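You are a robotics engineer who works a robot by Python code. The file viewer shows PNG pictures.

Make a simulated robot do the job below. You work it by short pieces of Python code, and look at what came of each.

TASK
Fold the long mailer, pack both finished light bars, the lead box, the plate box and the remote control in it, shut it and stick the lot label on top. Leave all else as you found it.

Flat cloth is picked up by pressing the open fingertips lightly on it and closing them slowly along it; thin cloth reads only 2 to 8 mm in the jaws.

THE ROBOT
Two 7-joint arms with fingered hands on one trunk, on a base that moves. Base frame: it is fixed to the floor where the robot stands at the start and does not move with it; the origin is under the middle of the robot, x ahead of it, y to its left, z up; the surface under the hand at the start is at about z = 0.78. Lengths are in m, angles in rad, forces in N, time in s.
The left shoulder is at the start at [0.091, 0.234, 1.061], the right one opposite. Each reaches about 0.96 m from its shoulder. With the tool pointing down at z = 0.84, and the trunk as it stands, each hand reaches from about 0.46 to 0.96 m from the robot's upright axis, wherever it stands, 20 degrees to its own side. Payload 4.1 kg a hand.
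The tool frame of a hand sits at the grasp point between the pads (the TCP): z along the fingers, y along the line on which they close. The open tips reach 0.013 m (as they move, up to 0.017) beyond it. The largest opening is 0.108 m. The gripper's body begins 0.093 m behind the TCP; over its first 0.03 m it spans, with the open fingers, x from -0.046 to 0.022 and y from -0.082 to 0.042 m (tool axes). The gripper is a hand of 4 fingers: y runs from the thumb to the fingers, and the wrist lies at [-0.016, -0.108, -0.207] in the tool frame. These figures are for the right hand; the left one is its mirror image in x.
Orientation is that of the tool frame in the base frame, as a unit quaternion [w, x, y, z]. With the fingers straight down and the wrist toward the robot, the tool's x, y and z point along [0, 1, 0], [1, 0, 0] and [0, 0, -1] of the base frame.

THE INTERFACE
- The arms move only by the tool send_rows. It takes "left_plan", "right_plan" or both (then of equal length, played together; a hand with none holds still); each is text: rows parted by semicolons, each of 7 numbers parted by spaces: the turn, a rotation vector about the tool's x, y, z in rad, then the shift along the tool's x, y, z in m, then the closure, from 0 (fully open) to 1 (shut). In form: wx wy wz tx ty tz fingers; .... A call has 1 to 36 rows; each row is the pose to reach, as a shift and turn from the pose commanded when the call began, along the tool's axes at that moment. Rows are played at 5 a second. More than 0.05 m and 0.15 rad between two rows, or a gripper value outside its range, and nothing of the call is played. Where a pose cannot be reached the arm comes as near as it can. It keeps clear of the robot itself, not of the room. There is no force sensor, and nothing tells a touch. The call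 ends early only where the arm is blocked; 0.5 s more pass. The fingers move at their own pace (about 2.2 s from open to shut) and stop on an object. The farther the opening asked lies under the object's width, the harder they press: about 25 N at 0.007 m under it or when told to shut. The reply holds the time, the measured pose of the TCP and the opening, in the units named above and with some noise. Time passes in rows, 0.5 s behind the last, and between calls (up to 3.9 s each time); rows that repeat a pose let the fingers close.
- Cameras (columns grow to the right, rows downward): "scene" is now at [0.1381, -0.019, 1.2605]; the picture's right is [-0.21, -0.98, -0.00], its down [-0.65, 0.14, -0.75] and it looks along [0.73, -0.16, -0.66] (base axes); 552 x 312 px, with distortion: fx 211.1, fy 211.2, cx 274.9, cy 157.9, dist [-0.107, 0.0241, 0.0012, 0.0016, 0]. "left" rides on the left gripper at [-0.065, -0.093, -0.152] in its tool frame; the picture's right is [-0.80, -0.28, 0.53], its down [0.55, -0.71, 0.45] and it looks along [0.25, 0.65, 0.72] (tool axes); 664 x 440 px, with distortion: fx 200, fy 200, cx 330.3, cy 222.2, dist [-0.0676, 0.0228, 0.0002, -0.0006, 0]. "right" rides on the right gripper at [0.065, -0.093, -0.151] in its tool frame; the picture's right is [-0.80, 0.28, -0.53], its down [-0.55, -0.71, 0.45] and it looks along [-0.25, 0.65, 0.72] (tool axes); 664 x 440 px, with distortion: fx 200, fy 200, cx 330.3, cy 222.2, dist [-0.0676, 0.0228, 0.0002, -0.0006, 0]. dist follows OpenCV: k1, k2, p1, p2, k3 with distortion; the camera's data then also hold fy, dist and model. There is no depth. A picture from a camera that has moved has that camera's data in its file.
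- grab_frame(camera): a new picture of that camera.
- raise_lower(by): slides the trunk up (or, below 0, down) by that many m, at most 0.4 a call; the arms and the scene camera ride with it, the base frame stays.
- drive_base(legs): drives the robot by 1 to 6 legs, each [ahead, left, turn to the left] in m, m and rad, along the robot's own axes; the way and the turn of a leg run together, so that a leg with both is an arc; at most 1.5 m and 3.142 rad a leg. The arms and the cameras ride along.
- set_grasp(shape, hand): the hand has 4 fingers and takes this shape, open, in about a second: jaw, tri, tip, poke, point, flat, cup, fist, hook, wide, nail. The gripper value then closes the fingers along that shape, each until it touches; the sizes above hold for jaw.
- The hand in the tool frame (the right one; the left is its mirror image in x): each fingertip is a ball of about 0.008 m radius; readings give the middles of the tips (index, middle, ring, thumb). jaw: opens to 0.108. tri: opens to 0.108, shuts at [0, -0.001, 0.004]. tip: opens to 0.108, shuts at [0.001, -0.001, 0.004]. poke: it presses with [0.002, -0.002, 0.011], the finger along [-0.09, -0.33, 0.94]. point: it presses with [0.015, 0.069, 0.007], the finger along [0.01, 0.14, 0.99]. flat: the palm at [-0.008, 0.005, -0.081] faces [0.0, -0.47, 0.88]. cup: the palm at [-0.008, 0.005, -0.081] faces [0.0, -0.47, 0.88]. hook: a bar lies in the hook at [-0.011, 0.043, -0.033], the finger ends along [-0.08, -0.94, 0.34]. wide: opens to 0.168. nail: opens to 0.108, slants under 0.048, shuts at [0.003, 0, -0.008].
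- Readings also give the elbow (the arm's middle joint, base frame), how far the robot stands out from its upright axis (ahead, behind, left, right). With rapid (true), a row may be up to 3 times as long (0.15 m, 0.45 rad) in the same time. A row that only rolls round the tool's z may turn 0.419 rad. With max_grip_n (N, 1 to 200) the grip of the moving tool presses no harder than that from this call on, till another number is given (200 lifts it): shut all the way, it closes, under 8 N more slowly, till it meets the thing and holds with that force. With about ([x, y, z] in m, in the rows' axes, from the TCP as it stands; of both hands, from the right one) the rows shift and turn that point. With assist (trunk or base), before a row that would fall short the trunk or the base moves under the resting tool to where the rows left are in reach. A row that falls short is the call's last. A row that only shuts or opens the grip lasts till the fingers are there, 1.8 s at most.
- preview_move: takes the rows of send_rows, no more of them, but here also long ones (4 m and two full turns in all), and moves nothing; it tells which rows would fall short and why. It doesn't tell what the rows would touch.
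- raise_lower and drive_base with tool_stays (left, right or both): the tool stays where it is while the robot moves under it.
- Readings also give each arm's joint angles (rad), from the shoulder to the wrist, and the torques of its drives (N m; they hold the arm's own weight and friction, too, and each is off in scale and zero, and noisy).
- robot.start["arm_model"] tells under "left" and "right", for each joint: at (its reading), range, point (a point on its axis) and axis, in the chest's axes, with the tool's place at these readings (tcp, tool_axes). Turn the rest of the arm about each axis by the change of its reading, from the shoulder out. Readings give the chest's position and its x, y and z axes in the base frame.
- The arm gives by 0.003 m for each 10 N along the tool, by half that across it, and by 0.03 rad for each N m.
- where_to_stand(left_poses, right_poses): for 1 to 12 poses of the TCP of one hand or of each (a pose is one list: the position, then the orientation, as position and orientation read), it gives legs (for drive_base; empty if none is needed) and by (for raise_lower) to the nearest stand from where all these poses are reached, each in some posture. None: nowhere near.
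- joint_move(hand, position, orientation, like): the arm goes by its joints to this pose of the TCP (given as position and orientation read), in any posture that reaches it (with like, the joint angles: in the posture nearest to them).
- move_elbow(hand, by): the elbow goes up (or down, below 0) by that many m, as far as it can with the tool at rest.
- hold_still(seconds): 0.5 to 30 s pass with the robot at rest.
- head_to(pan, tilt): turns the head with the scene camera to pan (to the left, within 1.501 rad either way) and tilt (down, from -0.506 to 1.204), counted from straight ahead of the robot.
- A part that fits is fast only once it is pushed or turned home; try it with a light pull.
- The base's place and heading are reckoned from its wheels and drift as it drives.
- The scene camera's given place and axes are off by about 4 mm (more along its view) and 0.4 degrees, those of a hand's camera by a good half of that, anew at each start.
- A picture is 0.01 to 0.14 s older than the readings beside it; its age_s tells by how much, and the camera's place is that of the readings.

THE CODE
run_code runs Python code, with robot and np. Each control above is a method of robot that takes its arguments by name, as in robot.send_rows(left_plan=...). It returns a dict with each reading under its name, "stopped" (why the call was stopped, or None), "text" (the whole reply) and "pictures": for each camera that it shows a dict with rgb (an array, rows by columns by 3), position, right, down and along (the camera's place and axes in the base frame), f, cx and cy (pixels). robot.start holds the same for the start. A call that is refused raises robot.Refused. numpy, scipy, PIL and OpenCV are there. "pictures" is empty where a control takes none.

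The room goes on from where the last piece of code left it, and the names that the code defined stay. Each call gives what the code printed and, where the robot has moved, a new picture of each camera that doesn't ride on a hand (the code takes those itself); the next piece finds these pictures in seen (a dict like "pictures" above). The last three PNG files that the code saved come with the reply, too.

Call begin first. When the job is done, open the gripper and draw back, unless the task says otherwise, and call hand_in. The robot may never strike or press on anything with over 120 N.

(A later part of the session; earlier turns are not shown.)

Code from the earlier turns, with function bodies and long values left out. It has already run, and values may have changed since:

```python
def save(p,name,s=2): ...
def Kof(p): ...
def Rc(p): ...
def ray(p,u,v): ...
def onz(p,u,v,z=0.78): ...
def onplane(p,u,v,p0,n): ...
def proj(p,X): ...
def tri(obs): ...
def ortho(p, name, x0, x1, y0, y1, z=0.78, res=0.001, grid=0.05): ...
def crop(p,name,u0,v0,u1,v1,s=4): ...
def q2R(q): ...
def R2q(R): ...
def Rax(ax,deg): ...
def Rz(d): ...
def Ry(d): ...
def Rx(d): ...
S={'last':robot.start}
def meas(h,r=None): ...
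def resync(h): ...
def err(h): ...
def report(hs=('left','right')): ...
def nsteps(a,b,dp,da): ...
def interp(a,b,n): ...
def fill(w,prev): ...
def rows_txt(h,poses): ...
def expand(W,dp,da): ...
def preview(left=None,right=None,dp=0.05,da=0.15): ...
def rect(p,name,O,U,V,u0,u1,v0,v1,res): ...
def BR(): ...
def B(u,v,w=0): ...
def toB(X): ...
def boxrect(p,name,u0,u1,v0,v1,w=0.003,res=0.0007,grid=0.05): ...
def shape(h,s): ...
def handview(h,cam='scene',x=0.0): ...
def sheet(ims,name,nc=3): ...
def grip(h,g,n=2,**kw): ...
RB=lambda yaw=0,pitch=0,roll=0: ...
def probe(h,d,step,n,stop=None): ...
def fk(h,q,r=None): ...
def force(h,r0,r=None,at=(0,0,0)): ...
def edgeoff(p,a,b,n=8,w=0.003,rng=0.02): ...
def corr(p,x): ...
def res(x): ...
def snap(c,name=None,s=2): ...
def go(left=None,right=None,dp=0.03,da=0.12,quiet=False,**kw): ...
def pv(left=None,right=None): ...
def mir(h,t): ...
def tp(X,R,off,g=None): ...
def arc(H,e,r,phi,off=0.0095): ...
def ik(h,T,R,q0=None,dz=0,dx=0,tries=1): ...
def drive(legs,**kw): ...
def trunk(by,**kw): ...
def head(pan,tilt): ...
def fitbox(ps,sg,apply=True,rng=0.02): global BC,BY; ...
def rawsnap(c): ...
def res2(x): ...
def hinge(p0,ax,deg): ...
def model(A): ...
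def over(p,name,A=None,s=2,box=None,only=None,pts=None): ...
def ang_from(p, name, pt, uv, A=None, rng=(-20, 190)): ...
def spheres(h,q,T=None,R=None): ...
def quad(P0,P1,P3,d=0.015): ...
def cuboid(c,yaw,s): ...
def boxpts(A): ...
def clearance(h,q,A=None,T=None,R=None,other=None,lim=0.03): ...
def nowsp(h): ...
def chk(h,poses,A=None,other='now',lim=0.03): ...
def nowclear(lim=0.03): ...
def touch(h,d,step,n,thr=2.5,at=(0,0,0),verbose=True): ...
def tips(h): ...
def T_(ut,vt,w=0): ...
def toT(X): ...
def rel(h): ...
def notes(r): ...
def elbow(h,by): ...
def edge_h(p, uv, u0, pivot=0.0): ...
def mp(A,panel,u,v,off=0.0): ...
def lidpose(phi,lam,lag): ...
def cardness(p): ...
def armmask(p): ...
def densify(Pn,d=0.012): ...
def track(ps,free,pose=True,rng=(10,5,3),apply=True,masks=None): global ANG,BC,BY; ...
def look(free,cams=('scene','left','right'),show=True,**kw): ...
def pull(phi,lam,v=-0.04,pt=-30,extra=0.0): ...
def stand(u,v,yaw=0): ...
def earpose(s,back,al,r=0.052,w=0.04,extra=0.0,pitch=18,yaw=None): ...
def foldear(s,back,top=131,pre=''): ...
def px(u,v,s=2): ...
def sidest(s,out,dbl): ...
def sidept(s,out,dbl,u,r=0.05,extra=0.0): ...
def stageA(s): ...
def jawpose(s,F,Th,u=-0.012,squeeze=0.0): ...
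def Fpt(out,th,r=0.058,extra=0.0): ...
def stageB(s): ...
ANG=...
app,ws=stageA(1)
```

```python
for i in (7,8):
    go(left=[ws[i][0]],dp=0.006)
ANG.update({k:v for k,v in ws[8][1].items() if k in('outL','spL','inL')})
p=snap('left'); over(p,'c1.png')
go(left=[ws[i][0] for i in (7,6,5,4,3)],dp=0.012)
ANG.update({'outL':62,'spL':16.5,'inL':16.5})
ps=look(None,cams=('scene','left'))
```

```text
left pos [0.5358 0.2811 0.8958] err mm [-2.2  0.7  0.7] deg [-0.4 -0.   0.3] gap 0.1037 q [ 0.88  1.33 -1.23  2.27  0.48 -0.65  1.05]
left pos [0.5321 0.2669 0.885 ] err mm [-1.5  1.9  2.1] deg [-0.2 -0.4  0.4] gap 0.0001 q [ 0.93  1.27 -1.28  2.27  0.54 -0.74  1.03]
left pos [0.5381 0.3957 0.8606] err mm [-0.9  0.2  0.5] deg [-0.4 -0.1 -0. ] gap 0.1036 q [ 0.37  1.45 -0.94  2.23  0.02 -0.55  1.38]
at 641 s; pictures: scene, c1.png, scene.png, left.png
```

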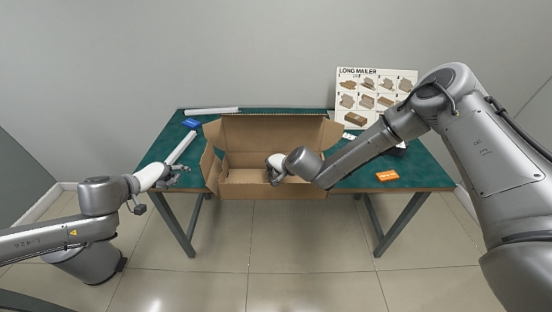

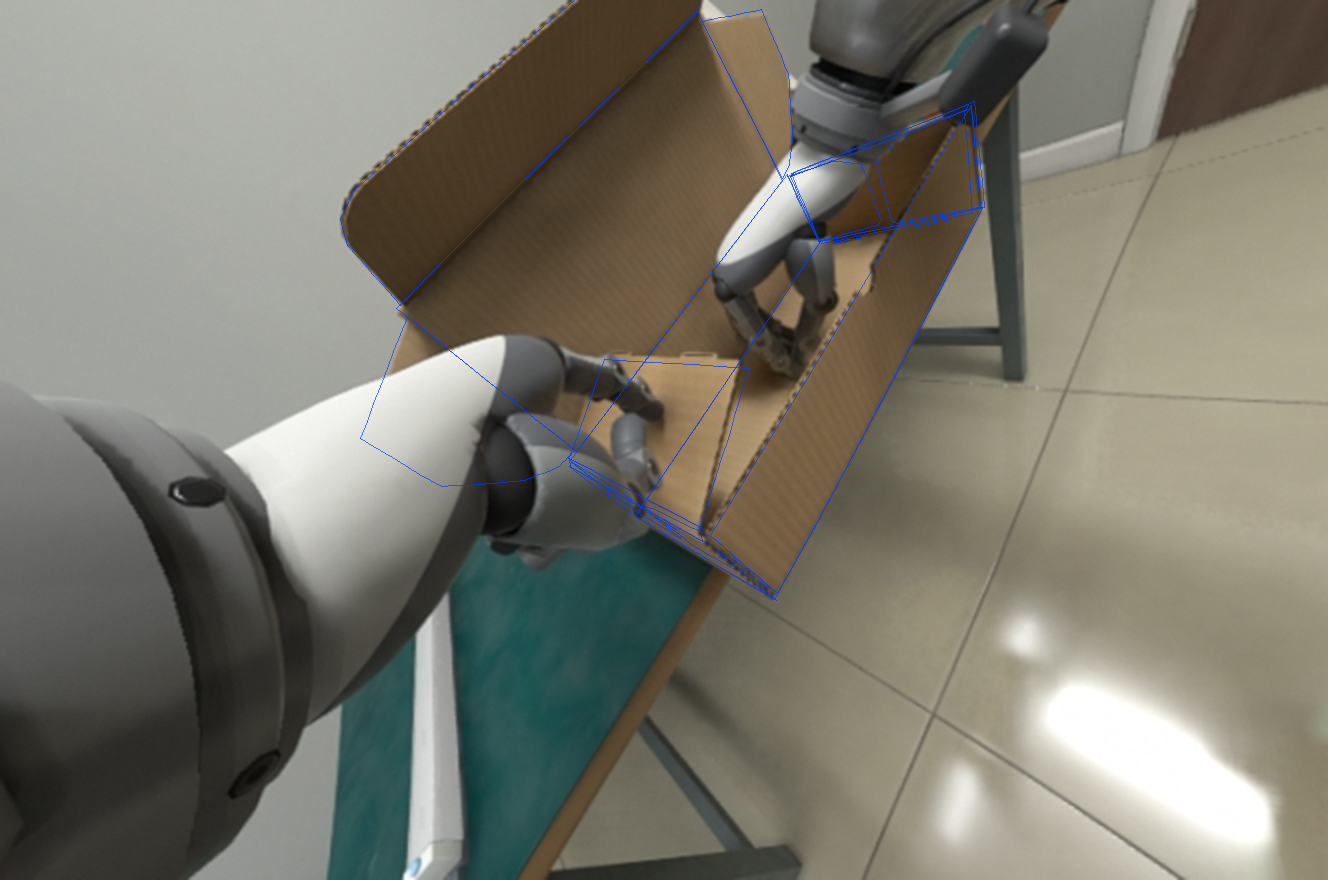

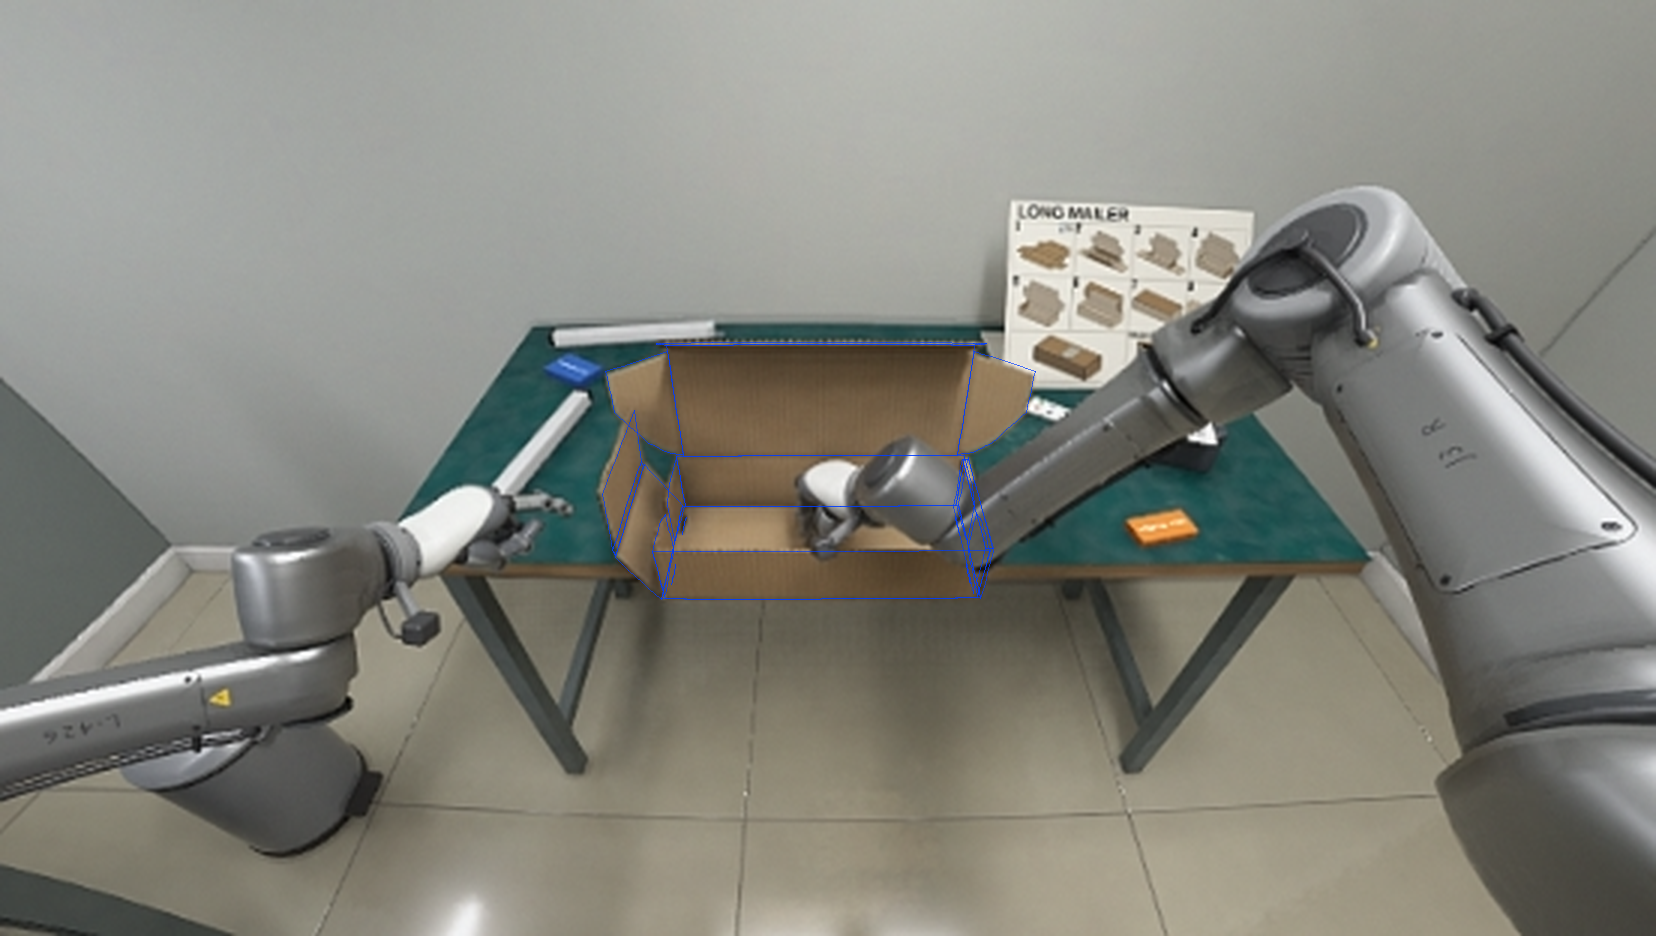

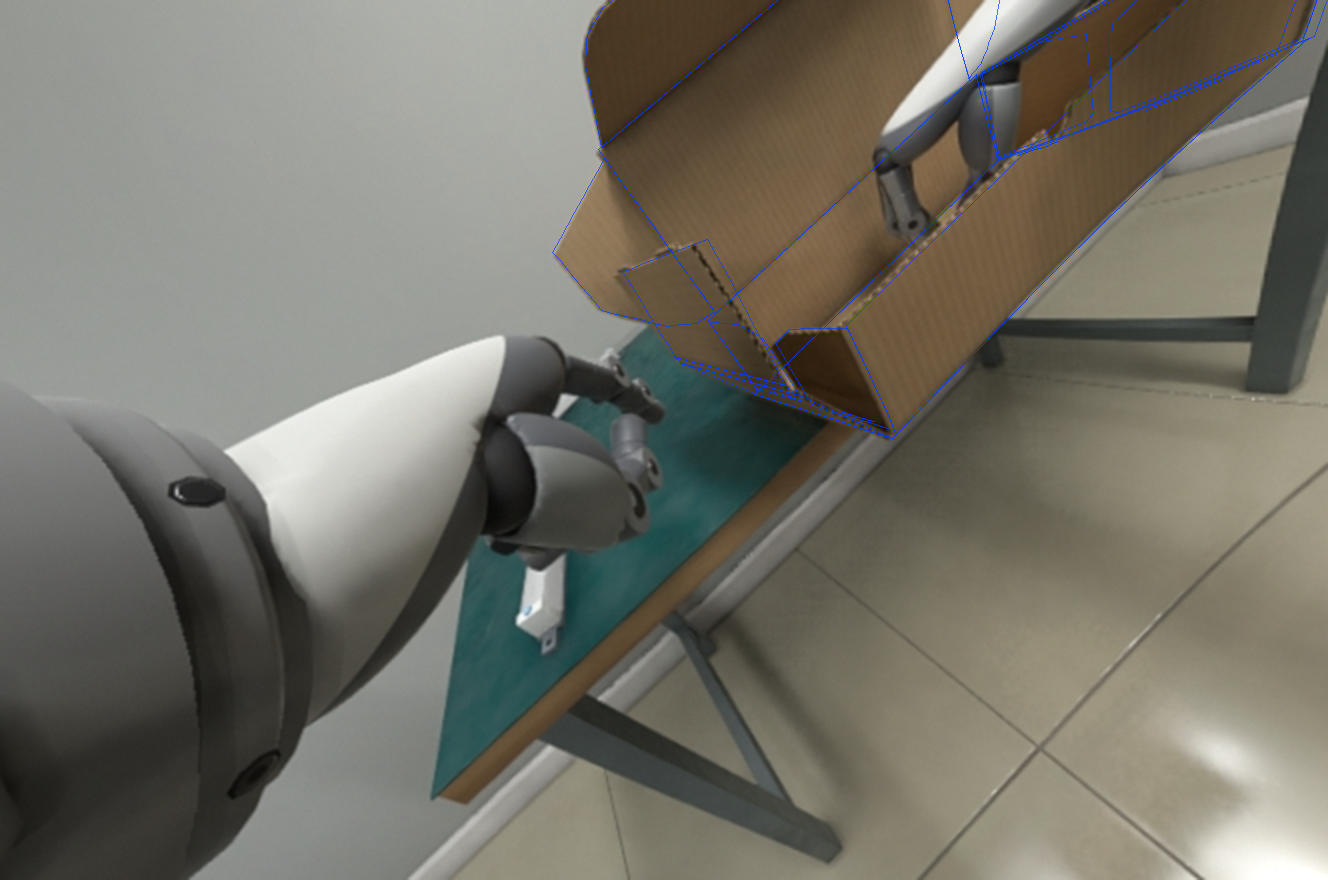

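```python
wb=stageB(1)
pre=[(wb[0][0][0]+BR()@np.array([-0.03,0.05,0.04]),RB(-70,15),0.29)]
for i,w in enumerate(wb): print(i,np.round(toB(w[0][0])*1000,1),round(w[0][2],2),np.round(BR().T@w[0][1][:,2],2))
chk('left',pre+[w[0] for w in wb],[ANG]+[w[1] for w in wb])
pv(left=pre+[w[0] for w in wb])
```

```text
0 [-12.  292.6 125.1] 0.29 [ 0.   -0.37 -0.93]
1 [-12.  272.7 123.4] 0.29 [ 0.   -0.37 -0.93]
2 [-12.  235.4 129.6] 0.29 [ 0.   -0.37 -0.93]
3 [-12.  197.1 125.3] 0.29 [ 0.   -0.37 -0.93]
4 [-12.  181.1 112.2] 0.29 [ 0.   -0.37 -0.93]
5 [-12.  170.3  94.5] 0.29 [ 0.   -0.37 -0.93]
6 [-12.  158.8  85.5] 0.39 [ 0.   -0.4  -0.92]
7 [-12.  157.8  75.6] 0.42 [ 0.   -0.26 -0.96]
8 [-12.  158.8  64.8] 0.47 [ 0.   -0.15 -0.99]
9 [-12.  162.   53.1] 0.53 [ 0.   -0.08 -1.  ]
10 [-12.  167.   41.5] 0.63 [ 0.   -0.07 -1.  ]
11 [-12.  172.1  34.3] 0.72 [ 0.   -0.08 -1.  ]
12 [-12.  176.7  30.5] 0.81 [ 0.   -0.05 -1.  ]
13 [-12.  180.6  28.7] 0.89 [ 0.   -0.02 -1.  ]
0 ikerr 0.0 margin 1.02 [ 1.   1.4 -1.3  1.5 -0.5  0.9  1.6] {}
1 ikerr 0.0 margin 0.80 [ 1.1  1.2 -1.4  1.2 -0.4  1.2  1.3] {}
2 ikerr 0.0 margin 0.82 [ 1.   1.1 -1.3  1.2 -0.5  1.2  1.4] {}
3 ikerr 0.0 margin 0.89 [ 1.   1.1 -1.3  1.2 -0.5  1.1  1.5] {}
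4 ikerr 0.0 margin 0.96 [ 1.1  1.1 -1.3  1.3 -0.5  1.1  1.5] {}
5 ikerr 0.0 margin 0.99 [ 1.   1.  -1.3  1.3 -0.5  1.   1.5] {}
6 ikerr 0.0 margin 1.00 [ 1.   1.  -1.3  1.3 -0.6  1.   1.5] {}
7 ikerr 0.0 margin 1.02 [ 1.   1.  -1.2  1.2 -0.5  1.   1.5] {}
8 ikerr 0.0 margin 1.04 [ 1.1  1.  -1.3  1.3 -0.7  1.   1.6] {}
9 ikerr 0.0 margin 1.04 [ 1.1  0.9 -1.3  1.3 -0.8  1.   1.7] {}
10 ikerr 0.0 margin 1.04 [ 1.1  0.9 -1.3  1.3 -0.9  1.   1.8] {}
11 ikerr 0.0 margin 1.04 [ 1.1  0.9 -1.3  1.2 -0.9  1.   1.8] {}
12 ikerr 0.0 margin 1.04 [ 1.1  0.9 -1.3  1.2 -0.9  1.   1.7] {'outL': ('thumb', 28), 'spL': ('thumb', 28)}
13 ikerr 0.0 margin 1.03 [ 1.1  0.9 -1.3  1.2 -0.9  1.   1.7] {'outL': ('thumb', 27), 'spL': ('thumb', 27), 'inL': ('knuckle', 29)}
14 ikerr 0.0 margin 1.02 [ 1.1  0.9 -1.3  1.2 -1.   1.   1.8] {'outL': ('thumb', 27), 'spL': ('knuckle', 26), 'inL': ('knuckle', 26)}
16 rows: ['every row is in reach']
at 641 s; pictures: scene
```

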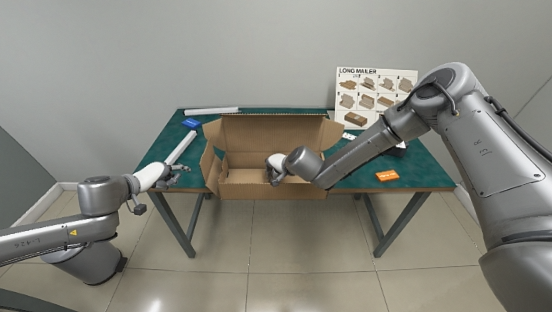

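```python
go(left=[(B(-0.09,0.35,0.15),)])
shape('left','jaw')
go(left=pre,da=0.1,max_grip_n=25)
go(left=[wb[0][0]]*2,dp=0.015)
print(np.round(tips('left')*1000,1))
for i in (1,2,3):
    go(left=[wb[i][0]],dp=0.008)
ANG.update({k:v for k,v in wb[3][1].items() if k in('outL','spL','inL')})
ps=look(None,cams=('scene','left'))
```

```text
left pos [0.5473 0.4308 0.931 ] err mm [-0.4  2.7  1. ] deg [-0.4 -0.1 -0. ] gap 0.1036 q [ 0.42  1.66 -0.88  2.27  0.18 -0.44  1.38]
left pos [0.5914 0.411  0.9473] err mm [-1.4  0.7  2.2] deg [-0.3 -0.3 -0.3] gap 0.0793 q [ 0.99  1.47 -0.98  1.76  2.35 -0.86 -1.  ]
left pos [0.6097 0.3554 0.9073] err mm [-1.2  0.5  2.2] deg [-0.3  0.1  0.3] gap 0.079 q [ 0.98  1.16 -0.9   1.41  2.44 -1.21 -1.34]
[[-21.9 248.6 141.2]
 [ -3.  248.9 140.5]
 [ 14.8 250.1 145. ]
 [ -8.4 335.  107.1]]
left pos [0.6042 0.3376 0.9047] err mm [-2.3  2.2  1.3] deg [-0.1  0.1  0.4] gap 0.079 q [ 0.98  1.15 -0.91  1.45  2.42 -1.17 -1.31]
left pos [0.5973 0.2993 0.911 ] err mm [-0.9  0.2  1.4] deg [-0.1  0.1  0.4] gap 0.0788 q [ 1.02  1.14 -0.95  1.52  2.4  -1.09 -1.24]
left pos [0.5893 0.2627 0.9062] err mm [-0.4  0.9  0.9] deg [-0.2  0.   0.3] gap 0.0785 q [ 1.03  1.09 -0.96  1.57  2.35 -1.02 -1.18]
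at 652 s; pictures: scene, scene.png, left.png
```

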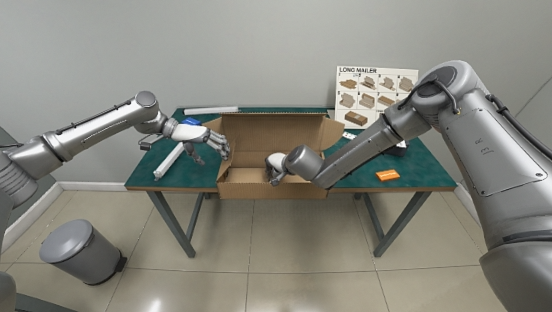

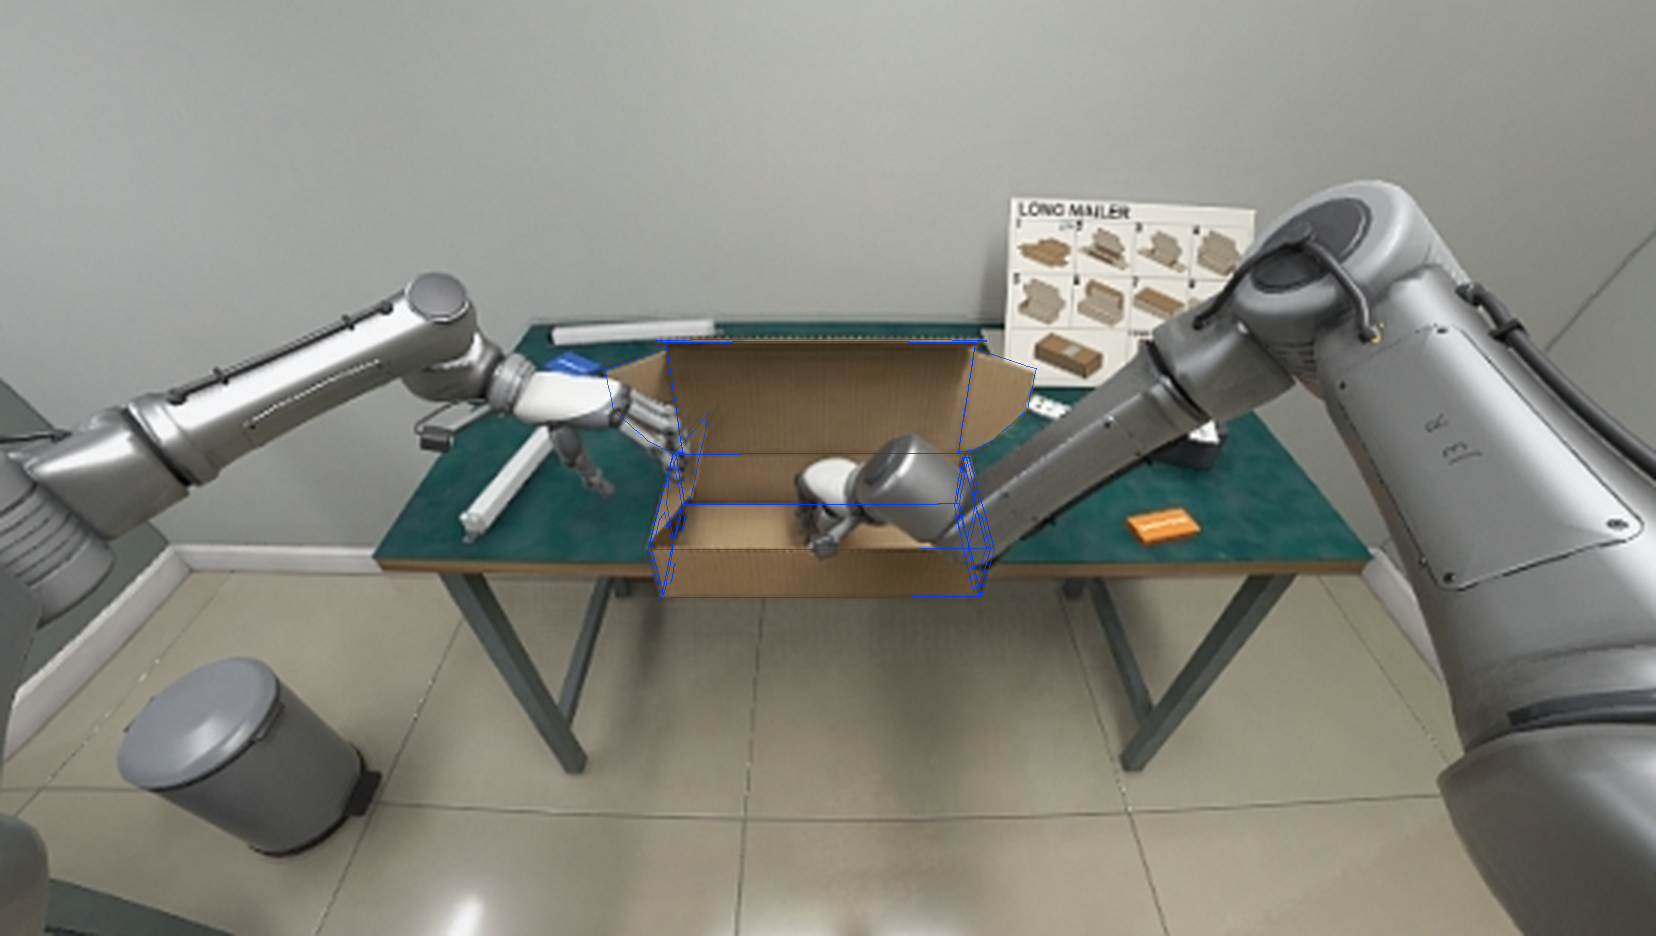

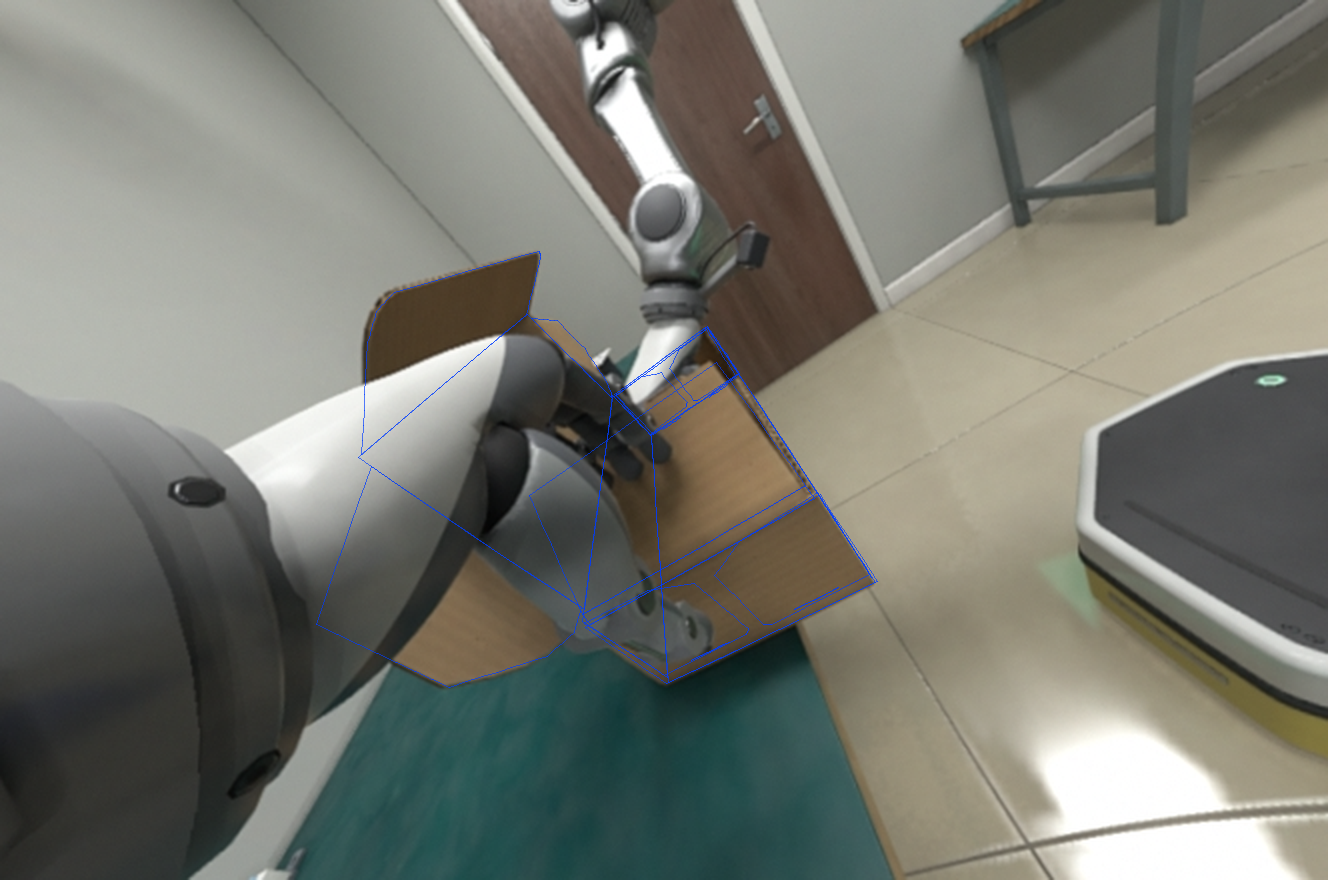

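```python
pv(left=[w[0] for w in wb[4:]])
for i in (4,5,6,7,8):
    go(left=[wb[i][0]]*2,dp=0.005)
ANG.update({k:v for k,v in wb[8][1].items() if k in('outL','spL','inL')})
ps=look(None,cams=('left','right'))
```

```text
10 rows: ['every row is in reach']
left pos [0.5851 0.2475 0.8936] err mm [-1.   1.4  1.4] deg [-0.3  0.1  0.3] gap 0.0794 q [ 1.03  1.06 -0.99  1.57  2.33 -0.98 -1.17]
left pos [0.5823 0.2364 0.8772] err mm [-1.4  0.8  2.7] deg [-0.3  0.1  0.4] gap 0.0792 q [ 1.01  1.03 -0.99  1.57  2.31 -0.96 -1.18]
left pos [0.5808 0.2248 0.868 ] err mm [-0.4  0.4  2.5] deg [-0.3 -0.   0.3] gap 0.0665 q [ 0.99  1.   -0.98  1.55  2.31 -0.95 -1.2 ]
left pos [0.5803 0.2238 0.858 ] err mm [-0.7  0.4  2.4] deg [-0.1 -0.1  0.1] gap 0.063 q [ 1.09  1.01 -1.11  1.61  2.19 -0.9  -1.07]
left pos [0.5812 0.2268 0.8474] err mm [0.  2.4 2.6] deg [-0.2 -0.3  0.2] gap 0.0531 q [ 1.14  1.   -1.19  1.64  2.08 -0.89 -0.96]
at 659 s; pictures: scene, left.png, right.png
```

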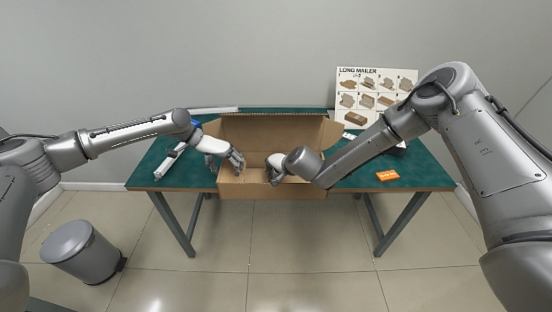

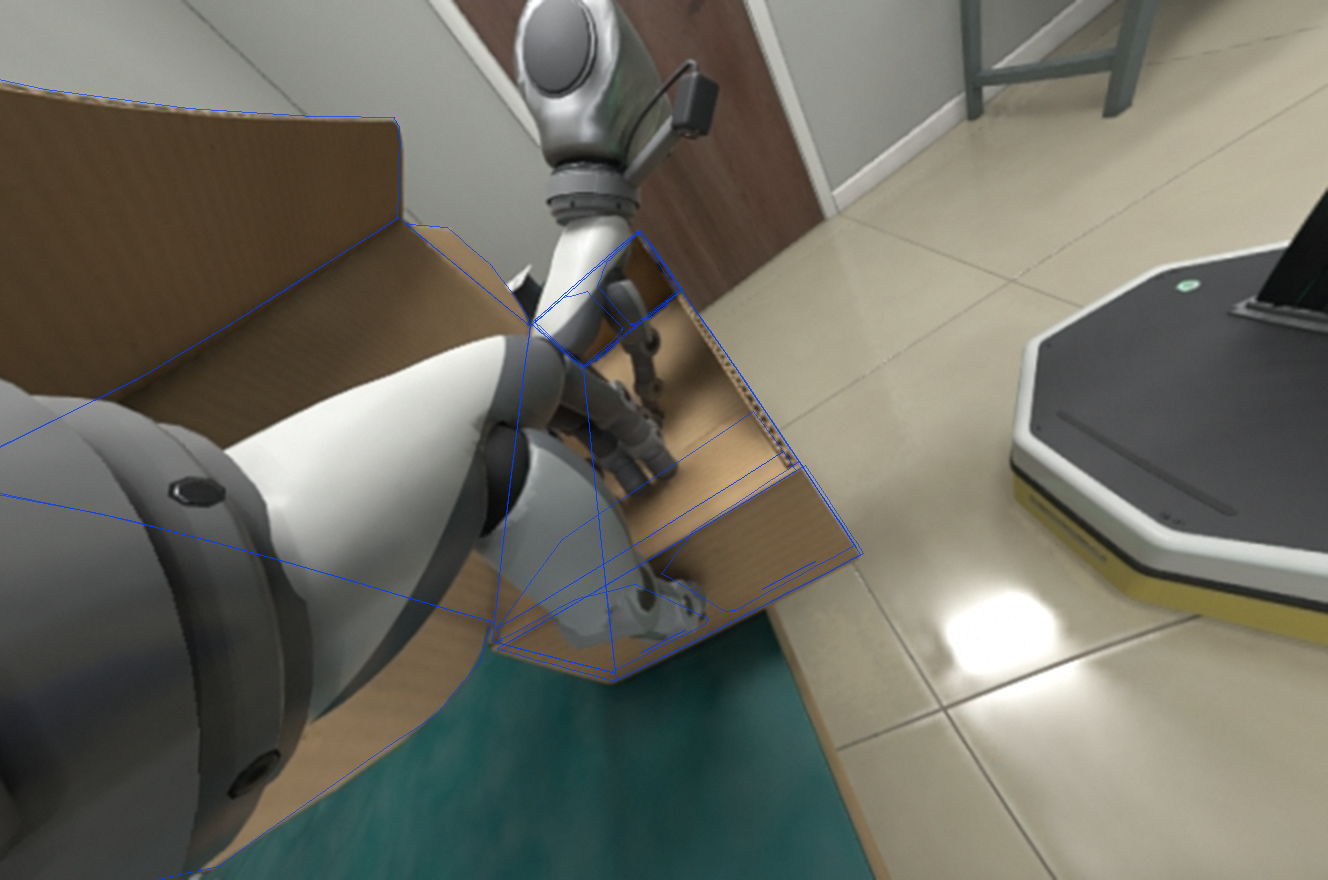

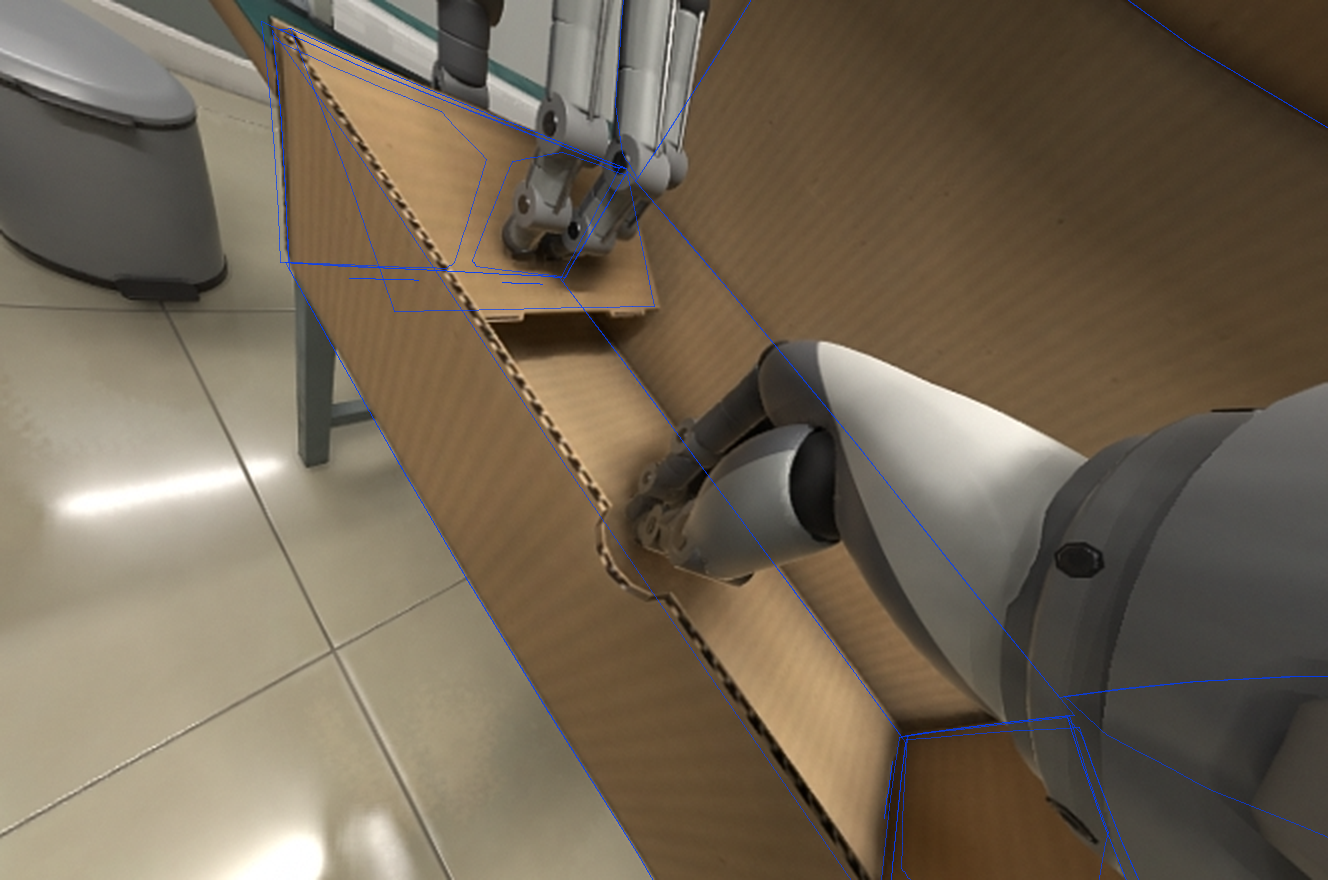

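```python
for i in (9,10,11):
    go(left=[wb[i][0]]*2,dp=0.004)
pl=wb[13][0][0].copy(); Rl=wb[13][0][1]
go(left=[(wb[12][0][0]+np.array([0,0,0.003]),wb[12][0][1],wb[12][0][2])]*2,dp=0.003)
go(left=[(pl+np.array([0,0,0.005])+BR()@np.array([0,-0.002,0]),Rl,1.0)]*4,dp=0.003)
for dz in (0.008,0.011,0.013):
    go(left=[(pl+np.array([0,0,dz]),)]*3,quiet=True)
    print(dz,np.round(err('left')[0]@BR()*1000,1),S['last']['left_finger_gap'],np.round(err('right')[0]@BR()*1000,1))
    if S['last']['left_finger_gap']<0.0125: break
ANG.update({'outL':90,'spL':90,'inL':90})
p=snap('right'); over(p,'c1.png',s=5,box=(110,0,370,200))
```

```text
left pos [0.5813 0.2282 0.8365] err mm [-0.6  0.7  3.4] deg [-0.2 -0.3  0.1] gap 0.0516 q [ 1.18  0.99 -1.26  1.65  2.02 -0.88 -0.92]
left pos [0.5826 0.2334 0.8248] err mm [-0.4  1.   3.3] deg [-0.1 -0.2  0.2] gap 0.0384 q [ 1.16  0.99 -1.26  1.63  2.01 -0.88 -0.93]
left pos [0.5846 0.2383 0.8195] err mm [0.5 1.  5.2] deg [ 0.2 -0.4  0.1] gap 0.0288 q [ 1.15  0.99 -1.26  1.63  2.01 -0.88 -0.95]
left pos [0.5849 0.2405 0.8164] err mm [-0.3 -1.3  2.9] deg [-0.5 -0.2  0.1] gap 0.0241 q [ 1.15  0.99 -1.26  1.63  2.   -0.88 -0.94]
left pos [0.5854 0.2405 0.8167] err mm [-0.2 -3.1  3. ] deg [-0.7 -0.1 -0. ] gap 0.023 q [ 1.17  0.99 -1.28  1.64  1.97 -0.89 -0.91]
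0.008 [-0.6 -2.4  0.4] 0.0211 [-2.4  2.7  7.5]
0.011 [-0.2  0.9 -2.1] 0.0174 [-1.5  2.5  7.9]
0.013 [ 0.5  0.6 -3.4] 0.0098 [-1.2  2.5  8.4]
at 669 s; pictures: scene, c1.png
```

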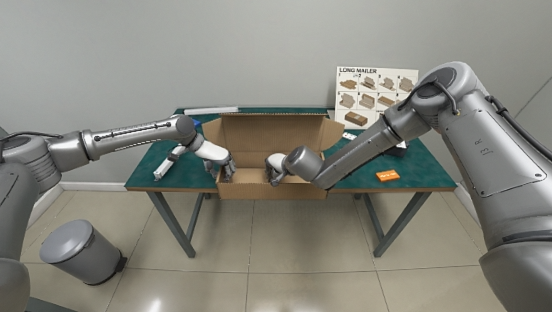

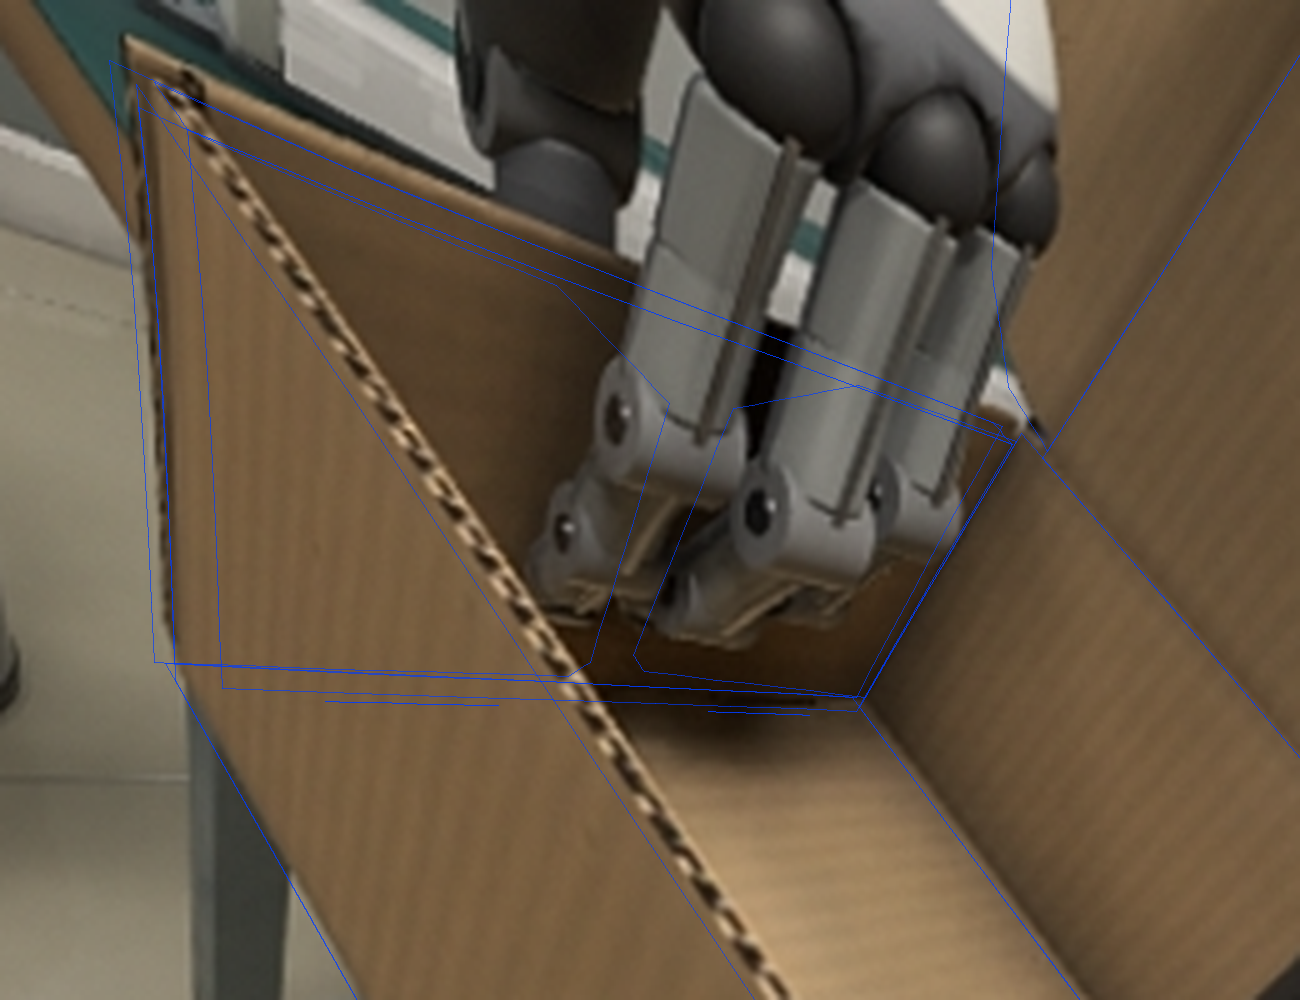

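```python
for dz in (0.009,0.006,0.003):
    go(left=[(pl+np.array([0,0,dz]),)]*3,quiet=True)
    print(dz,np.round(err('left')[0]@BR()*1000,1),S['last']['left_finger_gap'])
go(left=[(pl+np.array([0,0,0.006]),)]*2,quiet=True)
grip('left',0.55)
go(left=[(B(-0.02,0.183,0.06),RB(-90,0),0.55),(B(-0.025,0.195,0.112),RB(-85,5),0.55),(B(-0.05,0.21,0.125),RB(-70,10),0.55)],dp=0.015)
ps=look(['back','lid','tuck'],cams=('scene','left','right'),show=False)
over(ps[2],'c1.png',s=4,box=(110,0,400,220)); over(ps[1],'left.png')
```

```text
0.009 [-1.3  1.5  0.5] 0.0083
0.006 [-1.  -0.   2.5] 0.0085
0.003 [-0.9 -0.1  5.2] 0.0086
left pos [0.5529 0.2847 0.9063] err mm [-2.6  2.   1.3] deg [ 0.1 -0.   0.1] gap 0.049 q [ 1.23  1.33 -1.31  2.02  1.9  -0.58 -0.46]
track n 401 mad 0.78 d [1.3 2.8 0. ] {'back': 86.9, 'lid': -0.8, 'tuck': 62.6}
at 678 s; pictures: scene, c1.png, left.png
```

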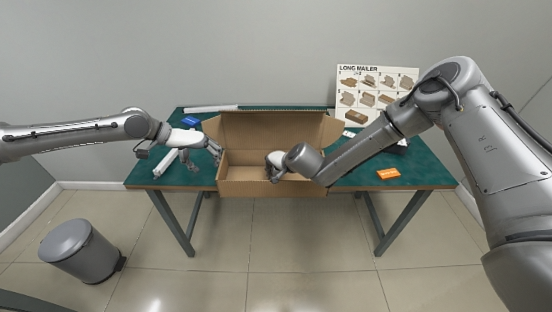

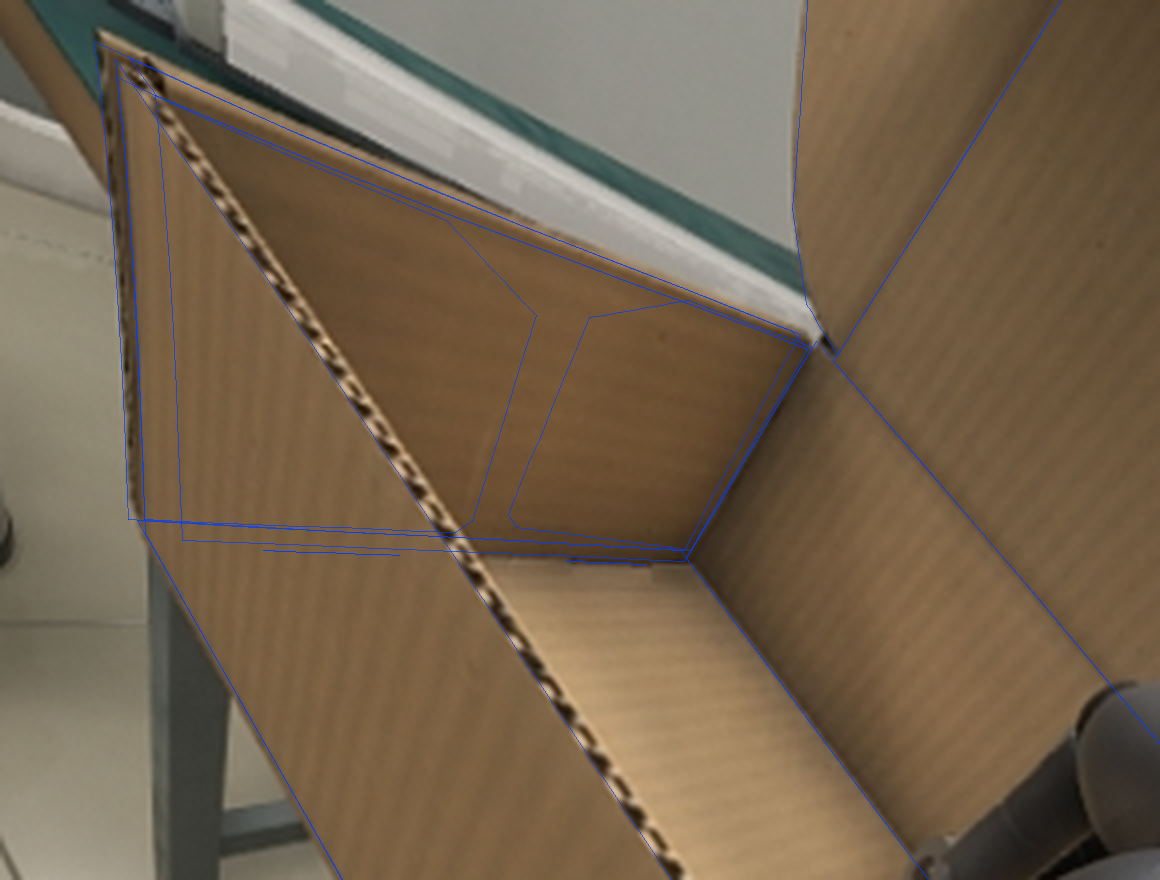

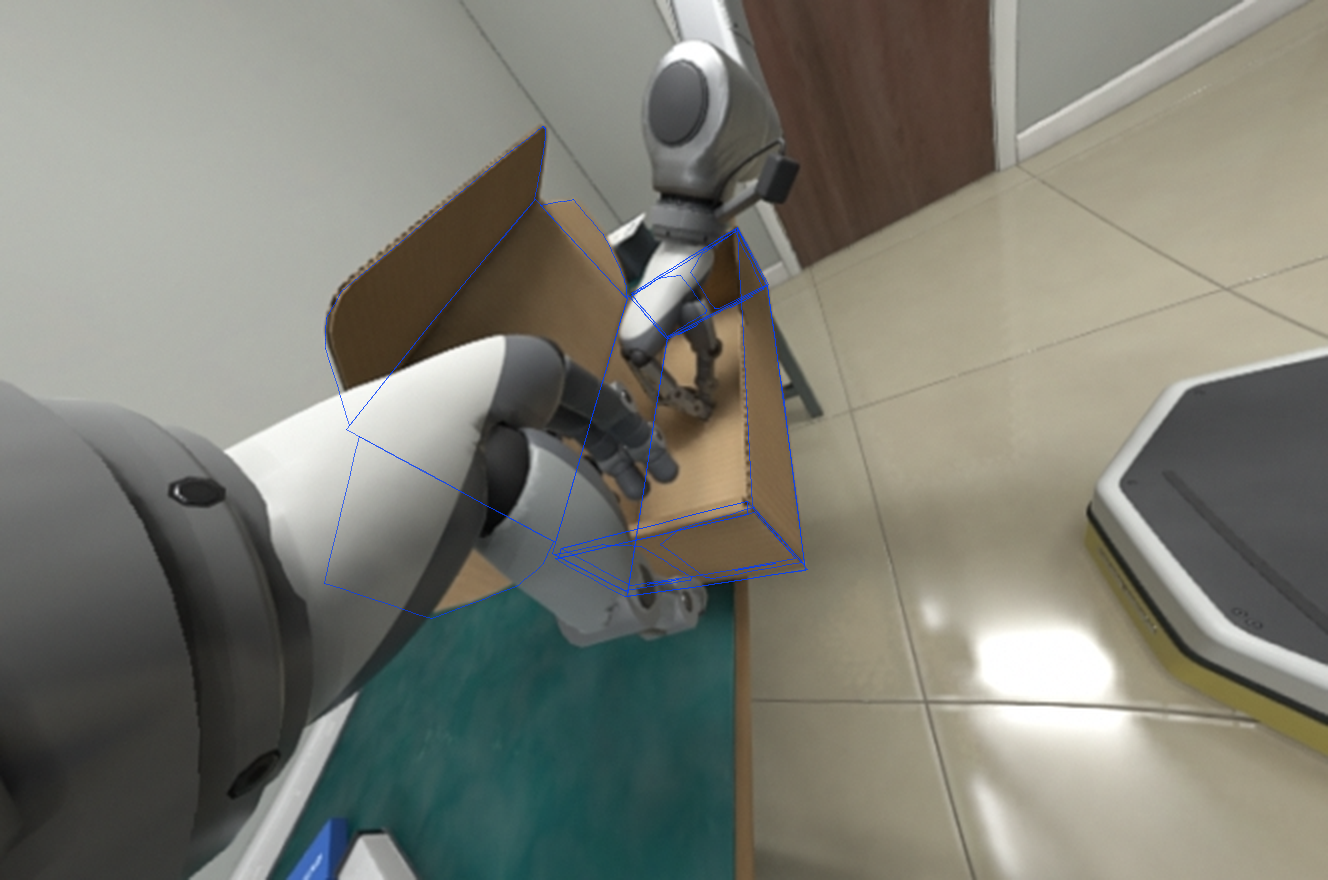

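```python
ro=[(B(0.003,0,0.03),RB(30,8),1.0),(B(-0.02,-0.01,0.115),RB(30,8),1.0),(B(-0.04,-0.12,0.125),RB(45,10),0.8),(B(-0.035,-0.19,0.125),RB(70,8),0.55),(B(-0.025,-0.18,0.11),RB(90,0),0.55),(B(-0.02,-0.18,0.045),RB(90,0),0.55)]
chk('right',ro); pv(right=ro)
go(right=ro[:2],dp=0.015)
go(right=ro[2:5],dp=0.02,da=0.08)
nowclear()
```

```text
0 ikerr 0.0 margin 0.68 [ 1.4  0.7 -1.8  1.8  0.4 -0.7  1.6] {}
1 ikerr 0.0 margin 0.48 [ 1.3  0.8 -1.5  2.   0.6 -1.   1.3] {}
2 ikerr 0.0 margin 0.37 [ 1.1  1.1 -1.2  2.1  0.9 -0.7  0.7] {}
3 ikerr 0.0 margin 0.59 [ 1.1  1.2 -1.1  1.9  1.8 -0.7 -0.4] {}
4 ikerr 0.0 margin 0.81 [ 1.1  1.  -1.   1.7  1.9 -1.2 -0.8] {}
5 ikerr 0.0 margin 0.85 [ 1.   0.9 -0.9  1.6  1.8 -1.2 -0.8] {}
6 rows: ['every row is in reach']
right pos [0.5349 0.0646 0.8945] err mm [-2.9  0.5 -0.5] deg [-0.5  0.1  0.2] gap 0.0 q [ 1.92  0.73 -2.29  1.99  0.25 -0.55  2.13]
right pos [ 0.4939 -0.1007  0.8905] err mm [-1.2 -0.1  0.5] deg [-0.2  0.1  0.1] gap 0.0454 q [ 1.7   1.02 -2.16  1.49 -0.26  0.75  1.48]
left {}
right {}
at 684 s; pictures: scene
```

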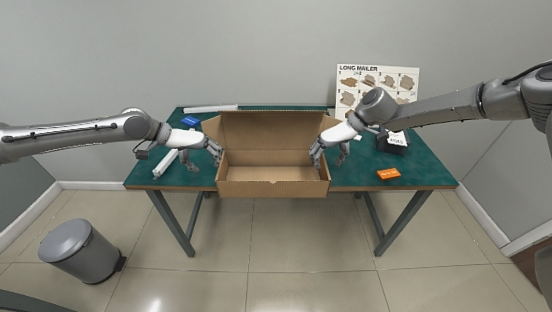

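```python
go(left=[(B(-0.025,0.18,0.11),RB(-90,0),0.55)],da=0.08)
go(left=[(B(-0.02,0.18,0.05),)],right=[(B(-0.02,-0.18,0.05),)],dp=0.015)
go(left=[(None,None,1.0)]*8,right=[(None,None,1.0)]*8,max_grip_n=12)
for h in ('left','right'): print(np.round(tips(h)*1000,1))
print(S['last']['text'])
```

```text
left pos [0.5752 0.2512 0.8913] err mm [0.  0.8 1.3] deg [-0.2 -0.1  0.2] gap 0.049 q [ 1.29  1.1  -1.26  1.77  2.02 -0.96 -0.79]
left pos [0.58   0.2501 0.8311] err mm [-0.   0.8  1.1] deg [-0.2 -0.1  0.2] gap 0.049 q [ 1.24  1.04 -1.33  1.71  1.99 -0.89 -0.86]
right pos [ 0.4986 -0.1013  0.8299] err mm [-1.4  0.4 -0.1] deg [-0.1  0.1  0.1] gap 0.0454 q [ 1.6   0.97 -2.15  1.43 -0.23  0.7   1.4 ]
left pos [0.5801 0.2496 0.8309] err mm [0.1 0.3 0.9] deg [-0.3 -0.2  0.2] gap 0.0068 q [ 1.24  1.04 -1.33  1.71  1.99 -0.88 -0.86]
right pos [ 0.4989 -0.1011  0.83  ] err mm [-1.1  0.6 -0. ] deg [0.1 0.1 0.2] gap 0.0031 q [ 1.59  0.97 -2.15  1.43 -0.23  0.7   1.4 ]
[[-28.8 169.   47. ]
 [ -9.4 167.5  47.4]
 [  7.7 167.4  51.1]
 [-21.5 189.3  47.9]]
[[ -28.7 -173.4   45.7]
 [ -11.5 -172.    45.5]
 [   6.7 -171.8   50.5]
 [ -21.8 -193.9   46.7]]
time_s: 692.2
left_position: [0.5801, 0.2496, 0.8309]
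left_orientation: [0.002, 0.994, -0.11, 0.002]
left_finger_gap: 0.0068
left_shape: jaw
left_fingertips: [[-0.0089, 0.0113, 0.0039], [0.0105, 0.0128, 0.0036], [0.0276, 0.013, 0.0], [-0.0015, -0.009, 0.003]]
left_joint angles: [1.237, 1.045, -1.326, 1.71, 1.99, -0.885, -0.855]
left_joint torques: [23.78, 8.85, 9.74, 0.34, -0.79, 0.34, 0.08]
left_elbow: [0.4027, 0.6085, 1.1348]
right_position: [0.4989, -0.1011, 0.83]
right_orientation: [-0.001, 0.11, 0.994, 0.001]
right_finger_gap: 0.0031
right_shape: jaw
right_fingertips: [[0.0075, 0.0063, 0.0043], [-0.0097, 0.0076, 0.0045], [-0.0279, 0.0078, -0.0005], [0.0006, -0.0142, 0.0033]]
right_joint angles: [1.593, 0.967, -2.152, 1.429, -0.229, 0.705, 1.405]
right_joint torques: [24.07, 8.27, 5.6, -3.07, 0.41, -0.12, -0.17]
right_elbow: [0.2127, -0.3044, 1.2148]
left joints allow a turn about the tool's z of: [2.618, -3.142]
right joints allow a turn about the tool's z of: [4.014, -6.283]
trunk travel left (down, up): [-0.648, 0.292]
robot x, y, heading: [-0.0778, 0.2195, -0.238]
stands out: [0.699, 0.289, 0.565, 0.525]
chest position: [-0.0758, 0.2202, 1.1387]
chest axes: [[0.9723, -0.2335, -0.0047], [0.2335, 0.9723, -0.0001], [0.0046, -0.001, 1.0]]
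head pan, tilt: [0.0, 0.723]
at 692 s; pictures: scene
```

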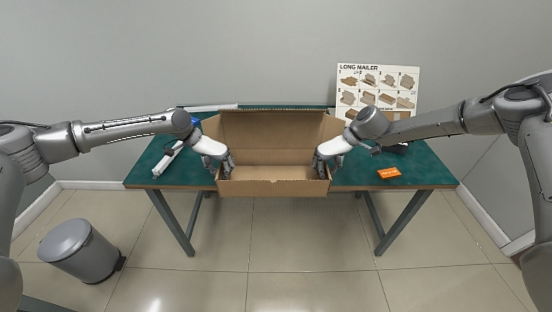

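```python
r=robot.hold_still(seconds=0.5); S['last']=r
print(r['left_finger_gap'],r['right_finger_gap'])
ps=look(None,cams=('left','right'))
```

```text
0.0068 0.003
at 693 s; pictures: scene, left.png, right.png
```

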